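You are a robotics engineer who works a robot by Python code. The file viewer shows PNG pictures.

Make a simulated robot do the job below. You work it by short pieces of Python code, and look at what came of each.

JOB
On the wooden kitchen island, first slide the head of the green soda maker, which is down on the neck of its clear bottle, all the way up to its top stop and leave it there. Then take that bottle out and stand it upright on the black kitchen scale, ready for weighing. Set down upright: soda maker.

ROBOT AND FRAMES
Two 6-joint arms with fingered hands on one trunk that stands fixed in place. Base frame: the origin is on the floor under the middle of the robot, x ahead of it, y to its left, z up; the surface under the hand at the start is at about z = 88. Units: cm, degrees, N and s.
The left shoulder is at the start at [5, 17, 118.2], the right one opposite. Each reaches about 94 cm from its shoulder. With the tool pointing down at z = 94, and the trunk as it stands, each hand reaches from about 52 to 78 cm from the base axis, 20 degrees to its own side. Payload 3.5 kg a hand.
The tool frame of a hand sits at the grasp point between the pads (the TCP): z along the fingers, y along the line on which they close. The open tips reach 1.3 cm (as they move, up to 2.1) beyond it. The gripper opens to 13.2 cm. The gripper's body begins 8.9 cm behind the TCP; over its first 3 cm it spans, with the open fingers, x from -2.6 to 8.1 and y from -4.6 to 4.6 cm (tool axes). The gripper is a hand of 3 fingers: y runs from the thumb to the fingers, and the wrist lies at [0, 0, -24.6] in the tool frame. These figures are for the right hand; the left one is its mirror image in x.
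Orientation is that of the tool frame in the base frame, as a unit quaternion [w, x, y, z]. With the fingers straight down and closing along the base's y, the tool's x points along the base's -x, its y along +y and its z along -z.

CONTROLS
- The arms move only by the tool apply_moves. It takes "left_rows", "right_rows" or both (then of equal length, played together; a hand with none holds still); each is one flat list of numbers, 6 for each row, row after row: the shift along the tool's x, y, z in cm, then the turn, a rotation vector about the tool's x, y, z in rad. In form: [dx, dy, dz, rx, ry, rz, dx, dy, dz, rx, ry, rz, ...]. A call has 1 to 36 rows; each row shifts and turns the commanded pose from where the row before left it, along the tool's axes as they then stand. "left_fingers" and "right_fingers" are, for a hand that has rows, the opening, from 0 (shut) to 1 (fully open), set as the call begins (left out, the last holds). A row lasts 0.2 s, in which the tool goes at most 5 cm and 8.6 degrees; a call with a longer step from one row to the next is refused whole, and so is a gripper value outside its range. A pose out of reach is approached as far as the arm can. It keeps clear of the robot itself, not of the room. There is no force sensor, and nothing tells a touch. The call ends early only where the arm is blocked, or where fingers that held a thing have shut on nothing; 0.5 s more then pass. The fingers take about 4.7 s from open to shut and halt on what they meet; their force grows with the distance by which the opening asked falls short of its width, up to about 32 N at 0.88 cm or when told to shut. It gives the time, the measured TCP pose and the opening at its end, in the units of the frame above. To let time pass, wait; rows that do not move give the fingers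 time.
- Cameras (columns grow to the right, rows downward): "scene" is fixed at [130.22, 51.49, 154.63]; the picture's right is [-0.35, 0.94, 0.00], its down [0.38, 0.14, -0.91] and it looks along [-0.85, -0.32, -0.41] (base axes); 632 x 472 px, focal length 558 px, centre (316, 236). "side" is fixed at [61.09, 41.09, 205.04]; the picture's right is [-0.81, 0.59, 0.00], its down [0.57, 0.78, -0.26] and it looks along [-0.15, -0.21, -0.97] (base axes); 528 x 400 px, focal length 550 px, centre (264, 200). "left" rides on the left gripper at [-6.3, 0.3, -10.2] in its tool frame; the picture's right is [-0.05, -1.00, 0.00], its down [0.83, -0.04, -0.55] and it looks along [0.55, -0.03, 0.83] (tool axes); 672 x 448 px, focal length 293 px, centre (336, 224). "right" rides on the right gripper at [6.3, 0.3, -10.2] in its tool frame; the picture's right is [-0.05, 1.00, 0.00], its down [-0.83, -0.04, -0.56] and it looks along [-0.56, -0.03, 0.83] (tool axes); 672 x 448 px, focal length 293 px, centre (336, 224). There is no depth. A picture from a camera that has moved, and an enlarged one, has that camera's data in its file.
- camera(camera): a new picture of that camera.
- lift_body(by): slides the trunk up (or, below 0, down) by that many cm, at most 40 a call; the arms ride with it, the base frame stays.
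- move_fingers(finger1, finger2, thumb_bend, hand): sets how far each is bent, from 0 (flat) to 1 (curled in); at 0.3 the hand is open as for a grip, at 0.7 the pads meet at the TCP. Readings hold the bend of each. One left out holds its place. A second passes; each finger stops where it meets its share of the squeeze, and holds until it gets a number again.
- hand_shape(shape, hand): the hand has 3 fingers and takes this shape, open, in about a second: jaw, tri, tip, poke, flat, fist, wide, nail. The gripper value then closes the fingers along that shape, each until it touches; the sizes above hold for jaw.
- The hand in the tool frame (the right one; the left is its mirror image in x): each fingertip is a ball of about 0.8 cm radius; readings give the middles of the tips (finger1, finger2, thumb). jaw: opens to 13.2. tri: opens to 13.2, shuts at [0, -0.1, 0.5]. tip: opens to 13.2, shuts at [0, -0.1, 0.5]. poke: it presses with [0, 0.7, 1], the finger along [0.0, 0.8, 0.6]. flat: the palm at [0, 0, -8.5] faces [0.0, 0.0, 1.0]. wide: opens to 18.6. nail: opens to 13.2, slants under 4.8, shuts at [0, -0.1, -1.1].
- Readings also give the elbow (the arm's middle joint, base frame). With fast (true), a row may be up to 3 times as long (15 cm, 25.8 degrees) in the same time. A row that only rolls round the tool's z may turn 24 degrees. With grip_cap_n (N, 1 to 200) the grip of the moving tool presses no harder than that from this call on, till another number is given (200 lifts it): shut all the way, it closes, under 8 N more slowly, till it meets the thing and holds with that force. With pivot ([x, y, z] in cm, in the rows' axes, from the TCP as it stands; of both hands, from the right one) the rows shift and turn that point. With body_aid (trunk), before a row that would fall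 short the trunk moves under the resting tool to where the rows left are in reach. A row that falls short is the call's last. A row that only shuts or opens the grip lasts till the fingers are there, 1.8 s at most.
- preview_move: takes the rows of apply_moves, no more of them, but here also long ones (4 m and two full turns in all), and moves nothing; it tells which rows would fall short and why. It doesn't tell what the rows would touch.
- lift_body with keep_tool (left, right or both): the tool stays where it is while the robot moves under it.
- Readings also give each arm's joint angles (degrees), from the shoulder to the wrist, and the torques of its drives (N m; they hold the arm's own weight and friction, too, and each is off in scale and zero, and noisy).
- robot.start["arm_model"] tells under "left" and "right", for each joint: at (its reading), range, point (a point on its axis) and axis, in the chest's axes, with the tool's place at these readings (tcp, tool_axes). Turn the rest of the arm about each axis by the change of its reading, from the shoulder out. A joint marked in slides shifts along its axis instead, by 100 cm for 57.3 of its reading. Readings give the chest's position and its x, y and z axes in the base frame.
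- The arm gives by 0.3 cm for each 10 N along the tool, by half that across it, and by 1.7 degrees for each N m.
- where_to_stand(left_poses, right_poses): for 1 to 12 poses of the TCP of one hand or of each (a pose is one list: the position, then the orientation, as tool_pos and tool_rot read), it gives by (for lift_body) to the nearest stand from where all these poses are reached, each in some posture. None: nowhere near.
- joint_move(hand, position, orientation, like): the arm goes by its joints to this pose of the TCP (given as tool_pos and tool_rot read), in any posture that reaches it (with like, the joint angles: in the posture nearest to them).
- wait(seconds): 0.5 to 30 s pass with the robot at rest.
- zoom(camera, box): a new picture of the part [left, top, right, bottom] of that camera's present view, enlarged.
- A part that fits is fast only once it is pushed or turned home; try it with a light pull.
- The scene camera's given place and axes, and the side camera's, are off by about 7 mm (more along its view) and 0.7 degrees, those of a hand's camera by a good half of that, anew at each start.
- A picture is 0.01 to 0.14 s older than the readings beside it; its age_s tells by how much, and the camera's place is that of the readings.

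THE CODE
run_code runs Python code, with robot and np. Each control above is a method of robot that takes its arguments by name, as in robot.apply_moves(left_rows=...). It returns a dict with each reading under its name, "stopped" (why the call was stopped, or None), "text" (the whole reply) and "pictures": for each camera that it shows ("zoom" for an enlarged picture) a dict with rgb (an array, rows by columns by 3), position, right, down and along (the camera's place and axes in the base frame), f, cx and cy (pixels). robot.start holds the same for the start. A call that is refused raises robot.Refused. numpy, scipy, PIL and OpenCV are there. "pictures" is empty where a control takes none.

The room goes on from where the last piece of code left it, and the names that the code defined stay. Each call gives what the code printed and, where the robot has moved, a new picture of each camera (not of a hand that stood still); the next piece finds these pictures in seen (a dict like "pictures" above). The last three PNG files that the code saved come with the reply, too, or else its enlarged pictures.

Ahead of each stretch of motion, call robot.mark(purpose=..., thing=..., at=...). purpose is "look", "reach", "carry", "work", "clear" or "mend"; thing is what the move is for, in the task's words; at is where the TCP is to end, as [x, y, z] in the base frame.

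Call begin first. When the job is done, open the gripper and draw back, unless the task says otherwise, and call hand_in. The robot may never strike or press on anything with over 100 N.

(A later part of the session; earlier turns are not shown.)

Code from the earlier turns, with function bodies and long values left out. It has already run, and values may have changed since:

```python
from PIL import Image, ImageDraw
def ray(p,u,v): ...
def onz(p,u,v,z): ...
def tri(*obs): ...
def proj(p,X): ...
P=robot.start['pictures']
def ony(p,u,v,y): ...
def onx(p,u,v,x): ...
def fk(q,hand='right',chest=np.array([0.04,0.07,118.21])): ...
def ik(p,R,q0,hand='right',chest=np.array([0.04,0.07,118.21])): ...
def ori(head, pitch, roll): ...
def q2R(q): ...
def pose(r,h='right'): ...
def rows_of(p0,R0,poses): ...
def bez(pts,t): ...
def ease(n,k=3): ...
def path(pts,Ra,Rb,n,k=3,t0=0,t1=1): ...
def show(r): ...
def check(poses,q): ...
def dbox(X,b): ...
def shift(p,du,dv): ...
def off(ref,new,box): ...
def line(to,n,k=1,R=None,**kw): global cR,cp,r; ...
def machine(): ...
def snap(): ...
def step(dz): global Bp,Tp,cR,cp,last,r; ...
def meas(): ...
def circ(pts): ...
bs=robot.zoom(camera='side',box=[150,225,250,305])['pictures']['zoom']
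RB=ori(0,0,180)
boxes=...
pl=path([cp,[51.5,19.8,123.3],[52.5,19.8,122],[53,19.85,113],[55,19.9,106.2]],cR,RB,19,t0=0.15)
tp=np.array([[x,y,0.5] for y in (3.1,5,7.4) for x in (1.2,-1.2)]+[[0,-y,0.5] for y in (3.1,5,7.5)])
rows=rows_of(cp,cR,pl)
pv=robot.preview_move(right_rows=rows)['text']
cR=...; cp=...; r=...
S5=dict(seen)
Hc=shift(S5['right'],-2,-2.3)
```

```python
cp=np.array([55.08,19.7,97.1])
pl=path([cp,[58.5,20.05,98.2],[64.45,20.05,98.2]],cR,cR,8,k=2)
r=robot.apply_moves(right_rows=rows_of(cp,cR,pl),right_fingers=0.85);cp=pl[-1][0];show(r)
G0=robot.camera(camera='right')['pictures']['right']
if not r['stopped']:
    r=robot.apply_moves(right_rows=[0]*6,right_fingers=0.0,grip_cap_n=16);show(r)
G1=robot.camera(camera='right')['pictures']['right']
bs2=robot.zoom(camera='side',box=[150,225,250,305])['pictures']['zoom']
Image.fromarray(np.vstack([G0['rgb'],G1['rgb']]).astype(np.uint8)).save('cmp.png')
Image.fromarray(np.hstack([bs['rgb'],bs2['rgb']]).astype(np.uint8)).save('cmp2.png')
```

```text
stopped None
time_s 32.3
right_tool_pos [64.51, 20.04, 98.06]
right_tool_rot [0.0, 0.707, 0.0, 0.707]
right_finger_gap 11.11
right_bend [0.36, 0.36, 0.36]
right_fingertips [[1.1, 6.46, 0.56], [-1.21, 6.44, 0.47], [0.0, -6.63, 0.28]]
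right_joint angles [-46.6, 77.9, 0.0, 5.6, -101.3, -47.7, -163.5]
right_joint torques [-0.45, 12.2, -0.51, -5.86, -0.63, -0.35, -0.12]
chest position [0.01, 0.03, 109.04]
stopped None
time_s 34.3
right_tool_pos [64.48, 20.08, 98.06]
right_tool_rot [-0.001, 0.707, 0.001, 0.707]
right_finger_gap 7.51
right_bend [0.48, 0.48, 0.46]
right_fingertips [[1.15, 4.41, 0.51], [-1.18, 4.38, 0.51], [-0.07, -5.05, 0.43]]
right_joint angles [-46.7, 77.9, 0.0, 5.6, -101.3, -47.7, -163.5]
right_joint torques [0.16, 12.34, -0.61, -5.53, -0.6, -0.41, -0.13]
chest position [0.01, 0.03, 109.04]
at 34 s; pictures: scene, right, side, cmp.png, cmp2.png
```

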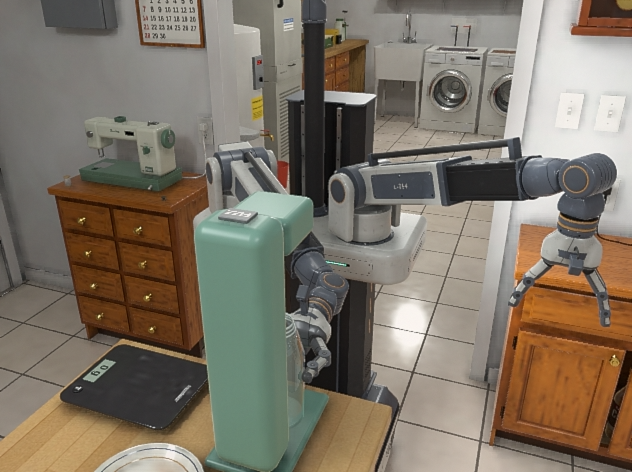

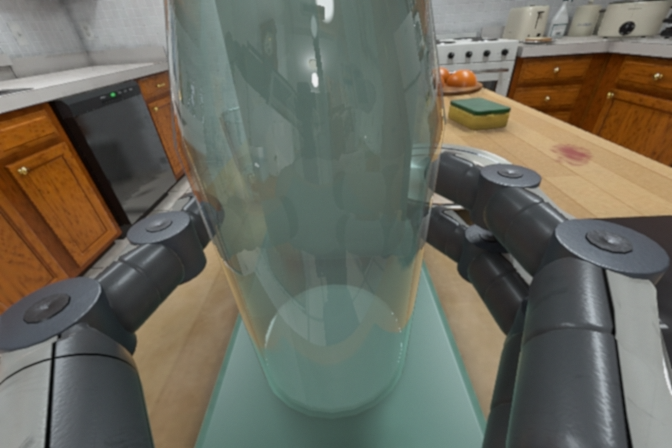

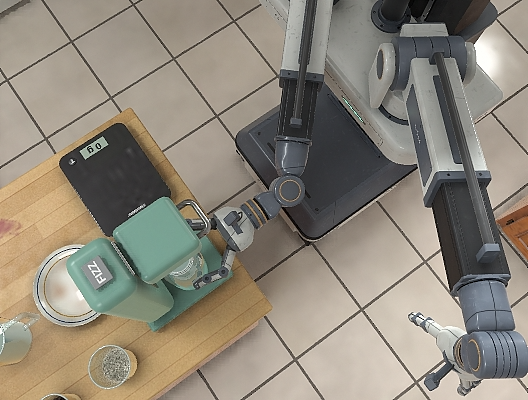

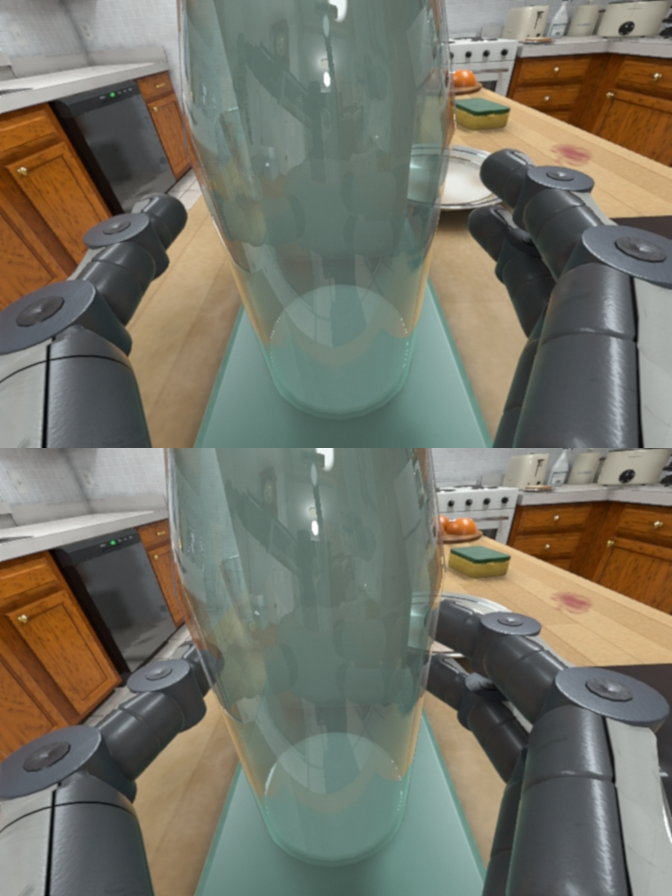

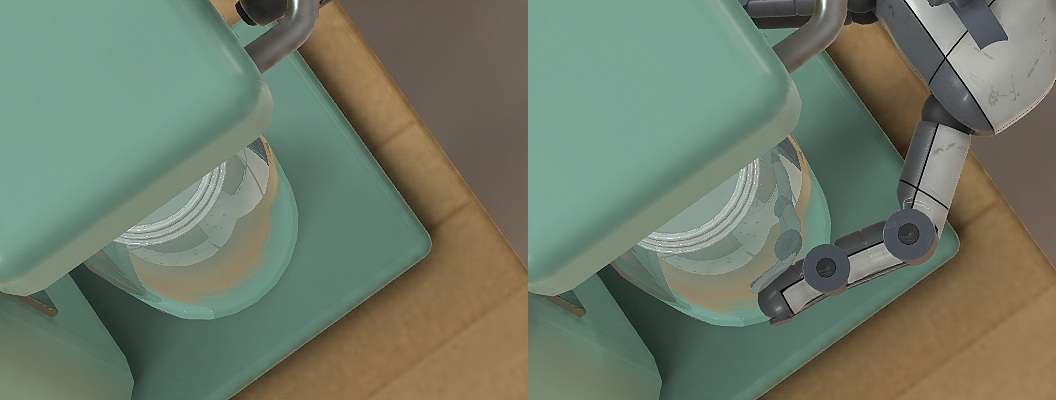

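```python
robot.mark(purpose='carry',thing='clear bottle',at=[65.95,-5.45,98.9])
pl=path([cp,cp+[0,0,1.5],cp+[-1.2,0,1.8]],cR,cR,5,k=2)
r=robot.apply_moves(right_rows=rows_of(cp,cR,pl));cp=pl[-1][0];show(r)
RP=ori(-30,0,180)
plc=path([cp,[60,16,100.6],[62,3,102.2],[65.95,-5.45,101.6],[65.95,-5.45,100.3]],cR,RP,20,k=3,t0=0.15,t1=0.9)
print([round(min(dbox(p+R@np.array(t),b) for t in [[0,-5.05,.43],[0,-6.5,-3],[0,-7,-6],[0,0,4.4]] for k,b in boxes.items() if k!='bottle'),1) for p,R in plc])
ret=path([plc[-1][0],plc[-1][0]-9*RP[:,2]],RP,RP,4,k=1)
print(robot.preview_move(right_rows=rows_of(cp,cR,plc+ret))['text'])
```

```text
stopped None
time_s 35.6
right_tool_pos [63.26, 20.08, 99.9]
right_tool_rot [-0.001, 0.707, 0.001, 0.707]
right_finger_gap 7.44
right_bend [0.48, 0.49, 0.46]
right_fingertips [[1.15, 4.41, 0.51], [-1.12, 4.25, 0.45], [-0.07, -5.05, 0.43]]
right_joint angles [-47.7, 79.7, 0.0, 5.0, -99.3, -48.4, -166.2]
right_joint torques [-0.31, 12.7, -0.57, -4.94, -0.84, -0.44, -0.1]
chest position [0.02, 0.03, 109.04]
[np.float64(2.1), np.float64(2.5), np.float64(2.9), np.float64(3.2), np.float64(3.4), np.float64(4.1), np.float64(5.6), np.float64(6.4), np.float64(6.6), np.float64(7.4), np.float64(8.6), np.float64(9.5), np.float64(10.2), np.float64(11.1), np.float64(11.6), np.float64(11.9), np.float64(12.1), np.float64(12.3), np.float64(12.4), np.float64(12.4)]
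every row is in reach
right fingertips at the last pose, as now bent (base frame): [[56.4, -4.9, 101.4], [56.5, -4.8, 99.0], [61.1, 3.3, 100.2]]
at 36 s; pictures: scene, right, side
```

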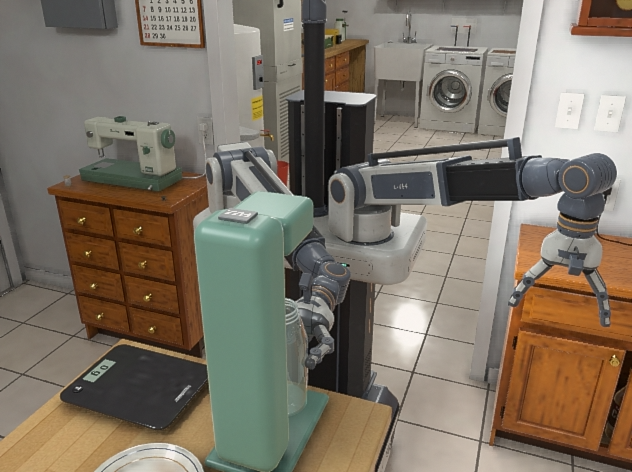

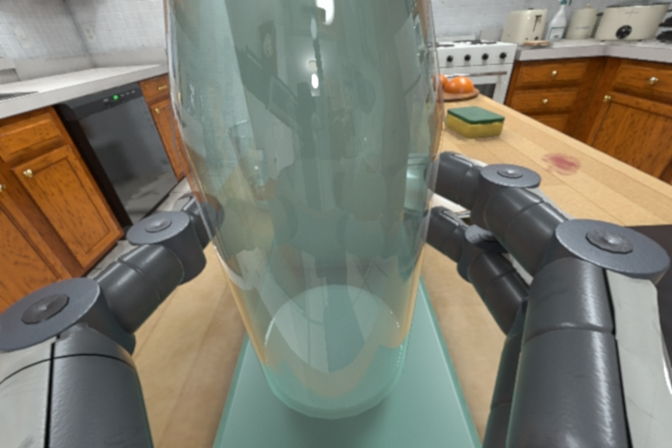

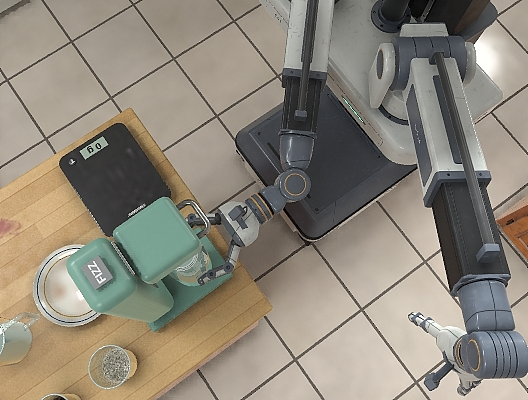

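```python
r=robot.apply_moves(right_rows=rows_of(cp,cR,plc));cp,cR=plc[-1];show(r)
K1=robot.zoom(camera='scene',box=[50,300,230,435])['pictures']['zoom']
K2=robot.zoom(camera='side',box=[40,110,200,245])['pictures']['zoom']
```

```text
stopped None
time_s 39.9
right_tool_pos [66.08, -5.49, 100.31]
right_tool_rot [0.184, 0.683, -0.184, 0.682]
right_finger_gap 7.44
right_bend [0.48, 0.49, 0.46]
right_fingertips [[1.15, 4.41, 0.51], [-1.12, 4.25, 0.45], [-0.07, -5.05, 0.43]]
right_joint angles [-31.0, 79.4, 0.0, 2.9, -95.7, -61.6, -168.0]
right_joint torques [-0.62, 11.3, -0.55, -5.09, -1.0, -0.4, -0.11]
chest position [0.03, 0.01, 109.04]
at 40 s; pictures: scene, right, side, 103_zoom.png, 104_zoom.png
```

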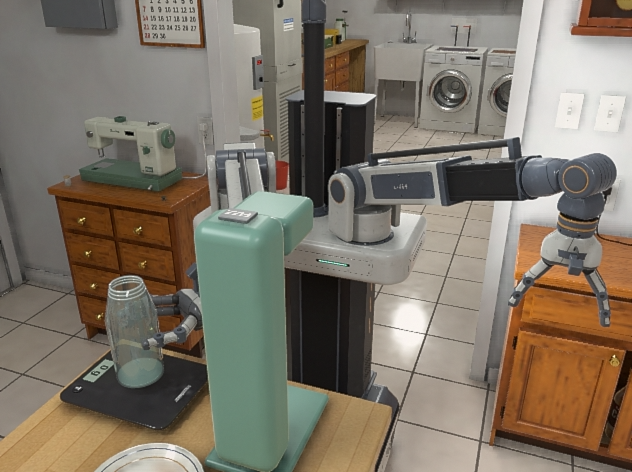

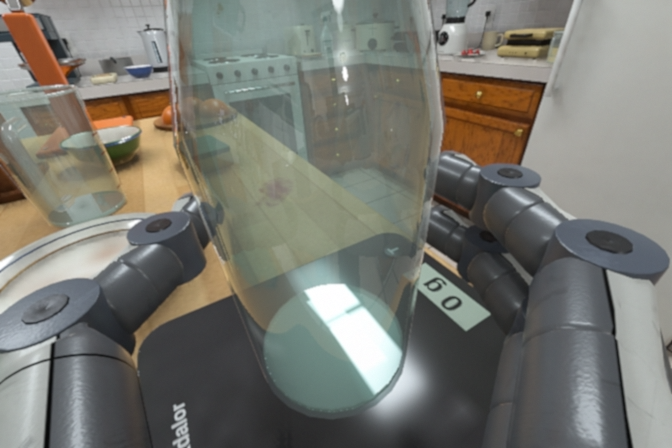

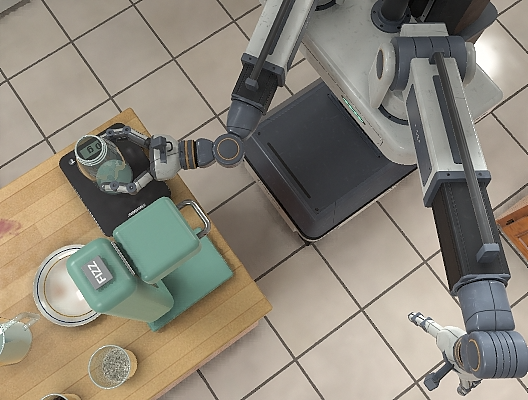

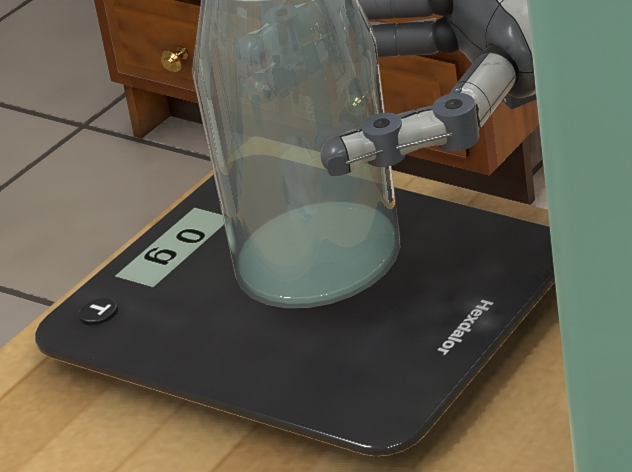

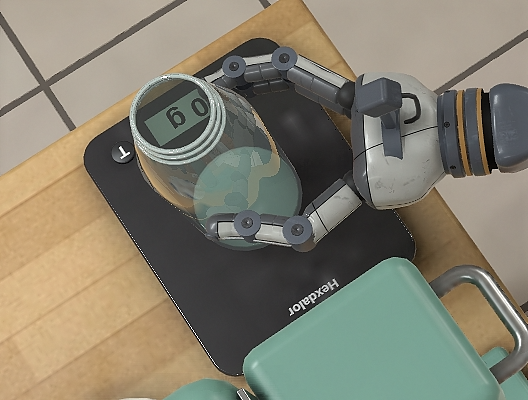

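```python
bb=tri((K1,317,258),(K2,247,200));lg=tri((K1,466,327),(K2,314,297));dp=tri((K1,173,246),(K2,187,112))
print(bb,lg,dp)
gap=bb[0][2]-(lg[0][2]+dp[0][2])/2;print('gap',gap)
d=float(np.clip(gap+0.05,1.1,1.7))
line(cp+[-0.1,0,-d],5,k=2)
K3=robot.zoom(camera='scene',box=[50,300,230,435])['pictures']['zoom']
```

```text
(array([66.45, -5.97, 92.16]), [0.17, 0.17]) (array([66.49,  2.49, 90.35]), [0.28, 0.28]) (array([ 66.51, -15.21,  90.42]), [0.14, 0.14])
gap 1.7750000000000057
stopped None
time_s 41.4
right_tool_pos [66.08, -5.23, 98.62]
right_tool_rot [0.184, 0.683, -0.183, 0.682]
right_finger_gap 7.44
right_bend [0.48, 0.49, 0.46]
right_fingertips [[1.15, 4.41, 0.51], [-1.12, 4.25, 0.45], [-0.07, -5.05, 0.43]]
right_joint angles [-31.2, 77.3, 0.0, 3.1, -96.8, -62.0, -165.6]
right_joint torques [0.37, 11.43, -0.54, -6.43, -0.97, -0.28, -0.12]
chest position [0.03, 0.01, 109.04]
at 41 s; pictures: scene, right, side, 107_zoom.png
```

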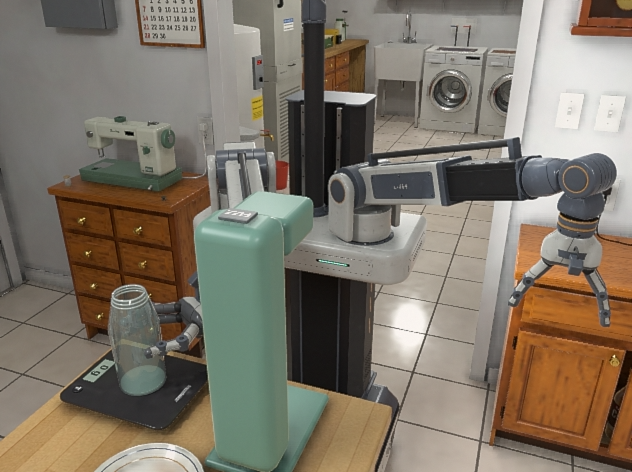

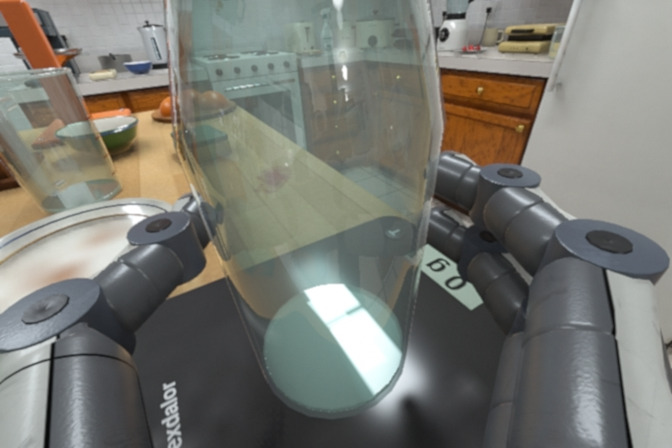

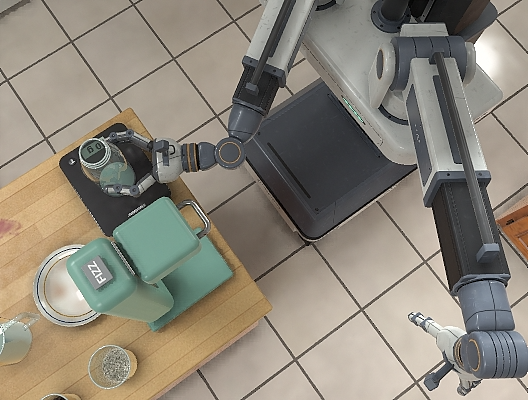

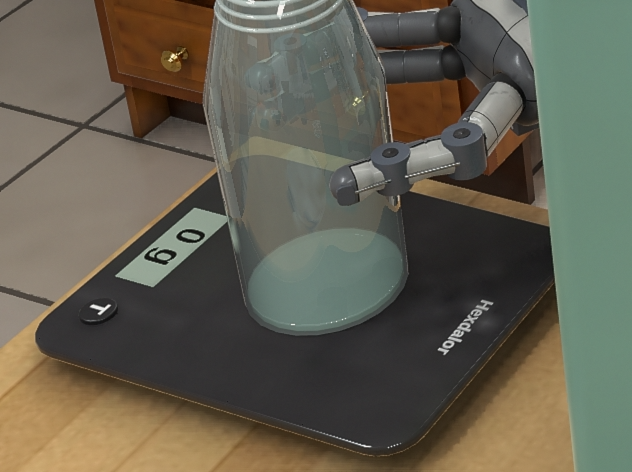

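```python
for i in range(3):
    line(cp+[0,0,-0.22],1)
    if r['right_joint torques'][4]>-0.8: break
K4=robot.zoom(camera='scene',box=[50,300,230,435])['pictures']['zoom']
```

```text
stopped None
time_s 41.9
right_tool_pos [65.9, -5.31, 98.47]
right_tool_rot [0.185, 0.683, -0.183, 0.683]
right_finger_gap 7.44
right_bend [0.48, 0.49, 0.46]
right_fingertips [[1.15, 4.41, 0.51], [-1.12, 4.25, 0.45], [-0.07, -5.05, 0.43]]
right_joint angles [-31.2, 77.0, 0.0, 3.1, -97.0, -62.1, -165.3]
right_joint torques [-1.05, 9.03, -0.58, -5.37, -0.26, -0.08, -0.09]
chest position [0.0, 0.01, 109.05]
at 42 s; pictures: scene, right, side, 110_zoom.png
```

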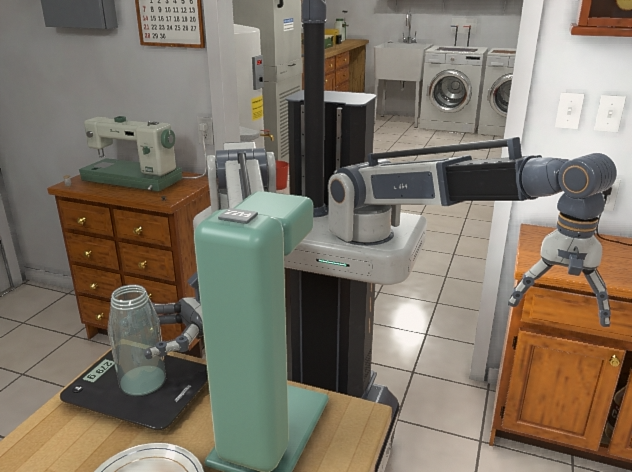

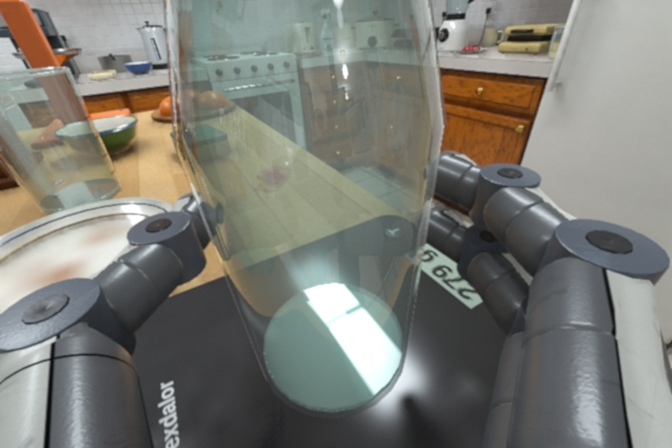

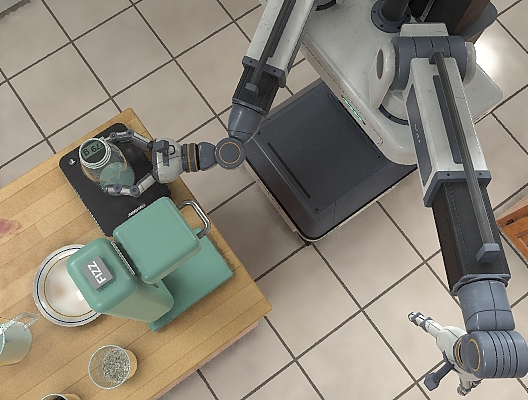

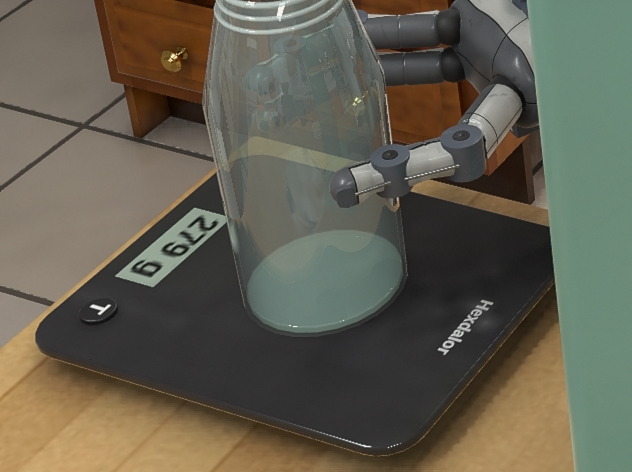

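```python
end=cp-12*cR[:,2]+[0,0,1.5]
pl=path([cp,end],cR,cR,8,k=2)
check(pl[-1:],np.array(r['right_joint angles']))
pv=robot.preview_move(right_rows=rows_of(cp,cR,pl))['text'];print(pv)
if pv.startswith('every row'):
    robot.mark(purpose='clear',thing='clear bottle',at=[float(x) for x in end])
    r=robot.apply_moves(right_rows=[0]*6,right_fingers=0.92);show(r)
    if r['right_finger_gap']>10:
        r=robot.apply_moves(right_rows=rows_of(cp,cR,pl));cp=end;show(r)
    meas();machine()
    robot.zoom(camera='scene',box=[40,190,380,445]);robot.zoom(camera='side',box=[30,110,290,345]);robot.zoom(camera='scene',box=[50,275,250,435])
```

```text
[55.46  0.55 99.88] [ -45.7   66.2    0.     2.1  -95.9  -76.9 -155.5]
every row is in reach
right fingertips at the last pose, as now bent (base frame): [[53.7, -3.4, 101.0], [53.8, -3.3, 98.6], [58.3, 4.8, 99.8]]
stopped None
time_s 43.5
right_tool_pos [65.88, -5.44, 98.29]
right_tool_rot [0.184, 0.684, -0.183, 0.682]
right_finger_gap 12.2
right_bend [0.33, 0.33, 0.33]
right_fingertips [[1.26, 6.87, 0.48], [-1.18, 6.92, 0.52], [-0.01, -6.99, 0.39]]
right_joint angles [-31.2, 77.0, 0.0, 3.1, -97.0, -62.0, -165.3]
right_joint torques [0.18, 10.6, -0.55, -5.81, -0.8, -0.23, -0.1]
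chest position [0.02, 0.01, 109.04]
stopped None
time_s 45.5
right_tool_pos [55.47, 0.43, 99.76]
right_tool_rot [0.184, 0.683, -0.183, 0.683]
right_finger_gap 12.21
right_bend [0.33, 0.33, 0.33]
right_fingertips [[1.26, 6.87, 0.48], [-1.18, 6.92, 0.52], [-0.01, -6.99, 0.39]]
right_joint angles [-45.6, 77.5, 0.0, 0.4, -93.1, -76.0, -167.2]
right_joint torques [-0.03, 10.04, -0.59, -5.59, -0.85, -0.29, -0.16]
chest position [0.0, 0.02, 109.04]
top [ 0.49 -0.25] base [ 0.22 -0.38] head [ 0.28 -3.97] 1.0
scene shift cm (right,down) [ 0.98 -0.66] 0.98
side shift cm (right,down) [ 1.64 -0.97] 0.99
at 46 s; pictures: scene, right, side, 119_zoom.png, 120_zoom.png, 121_zoom.png
```

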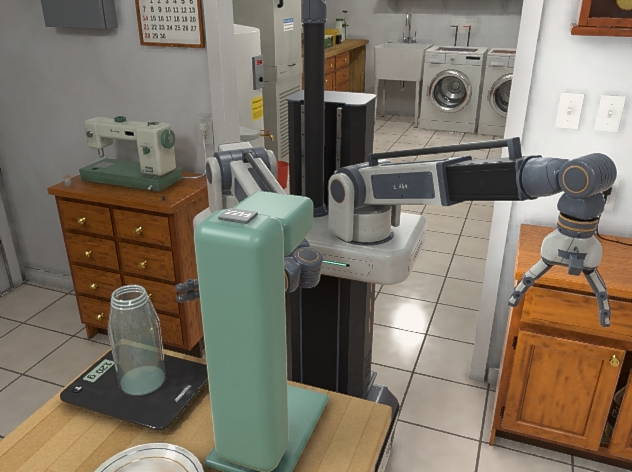

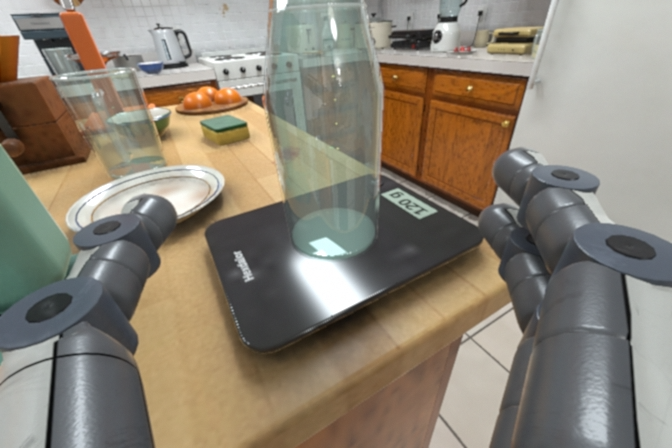

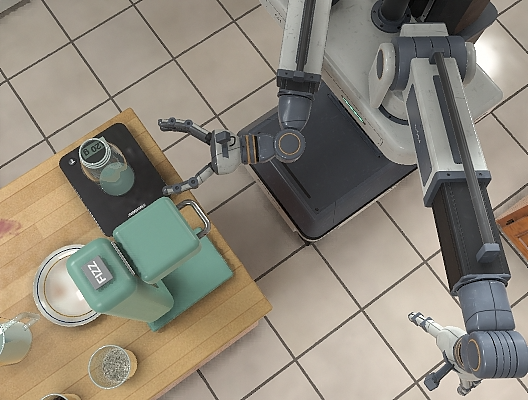

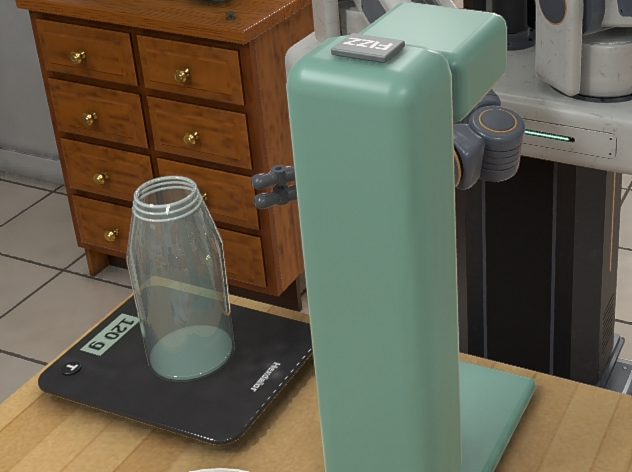

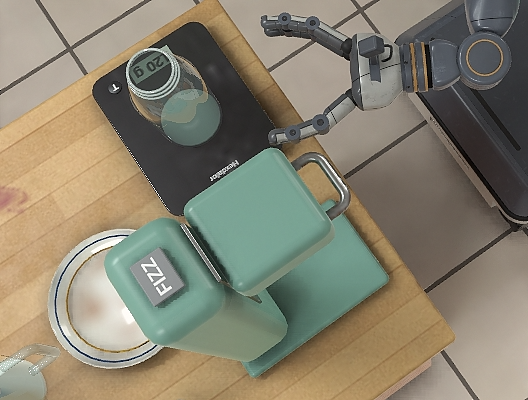

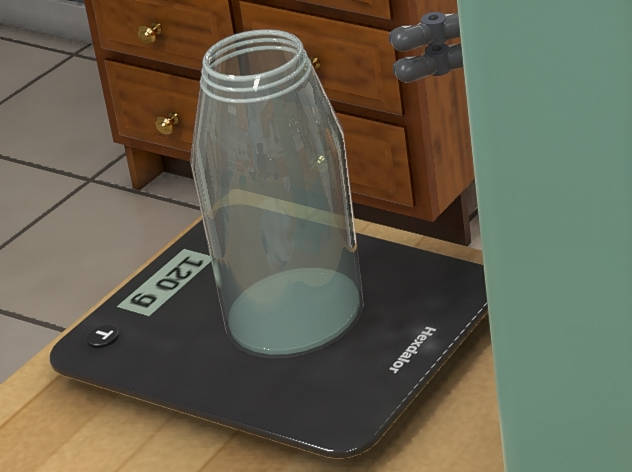

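Request:
hand_in()

```text
Handed in.
```

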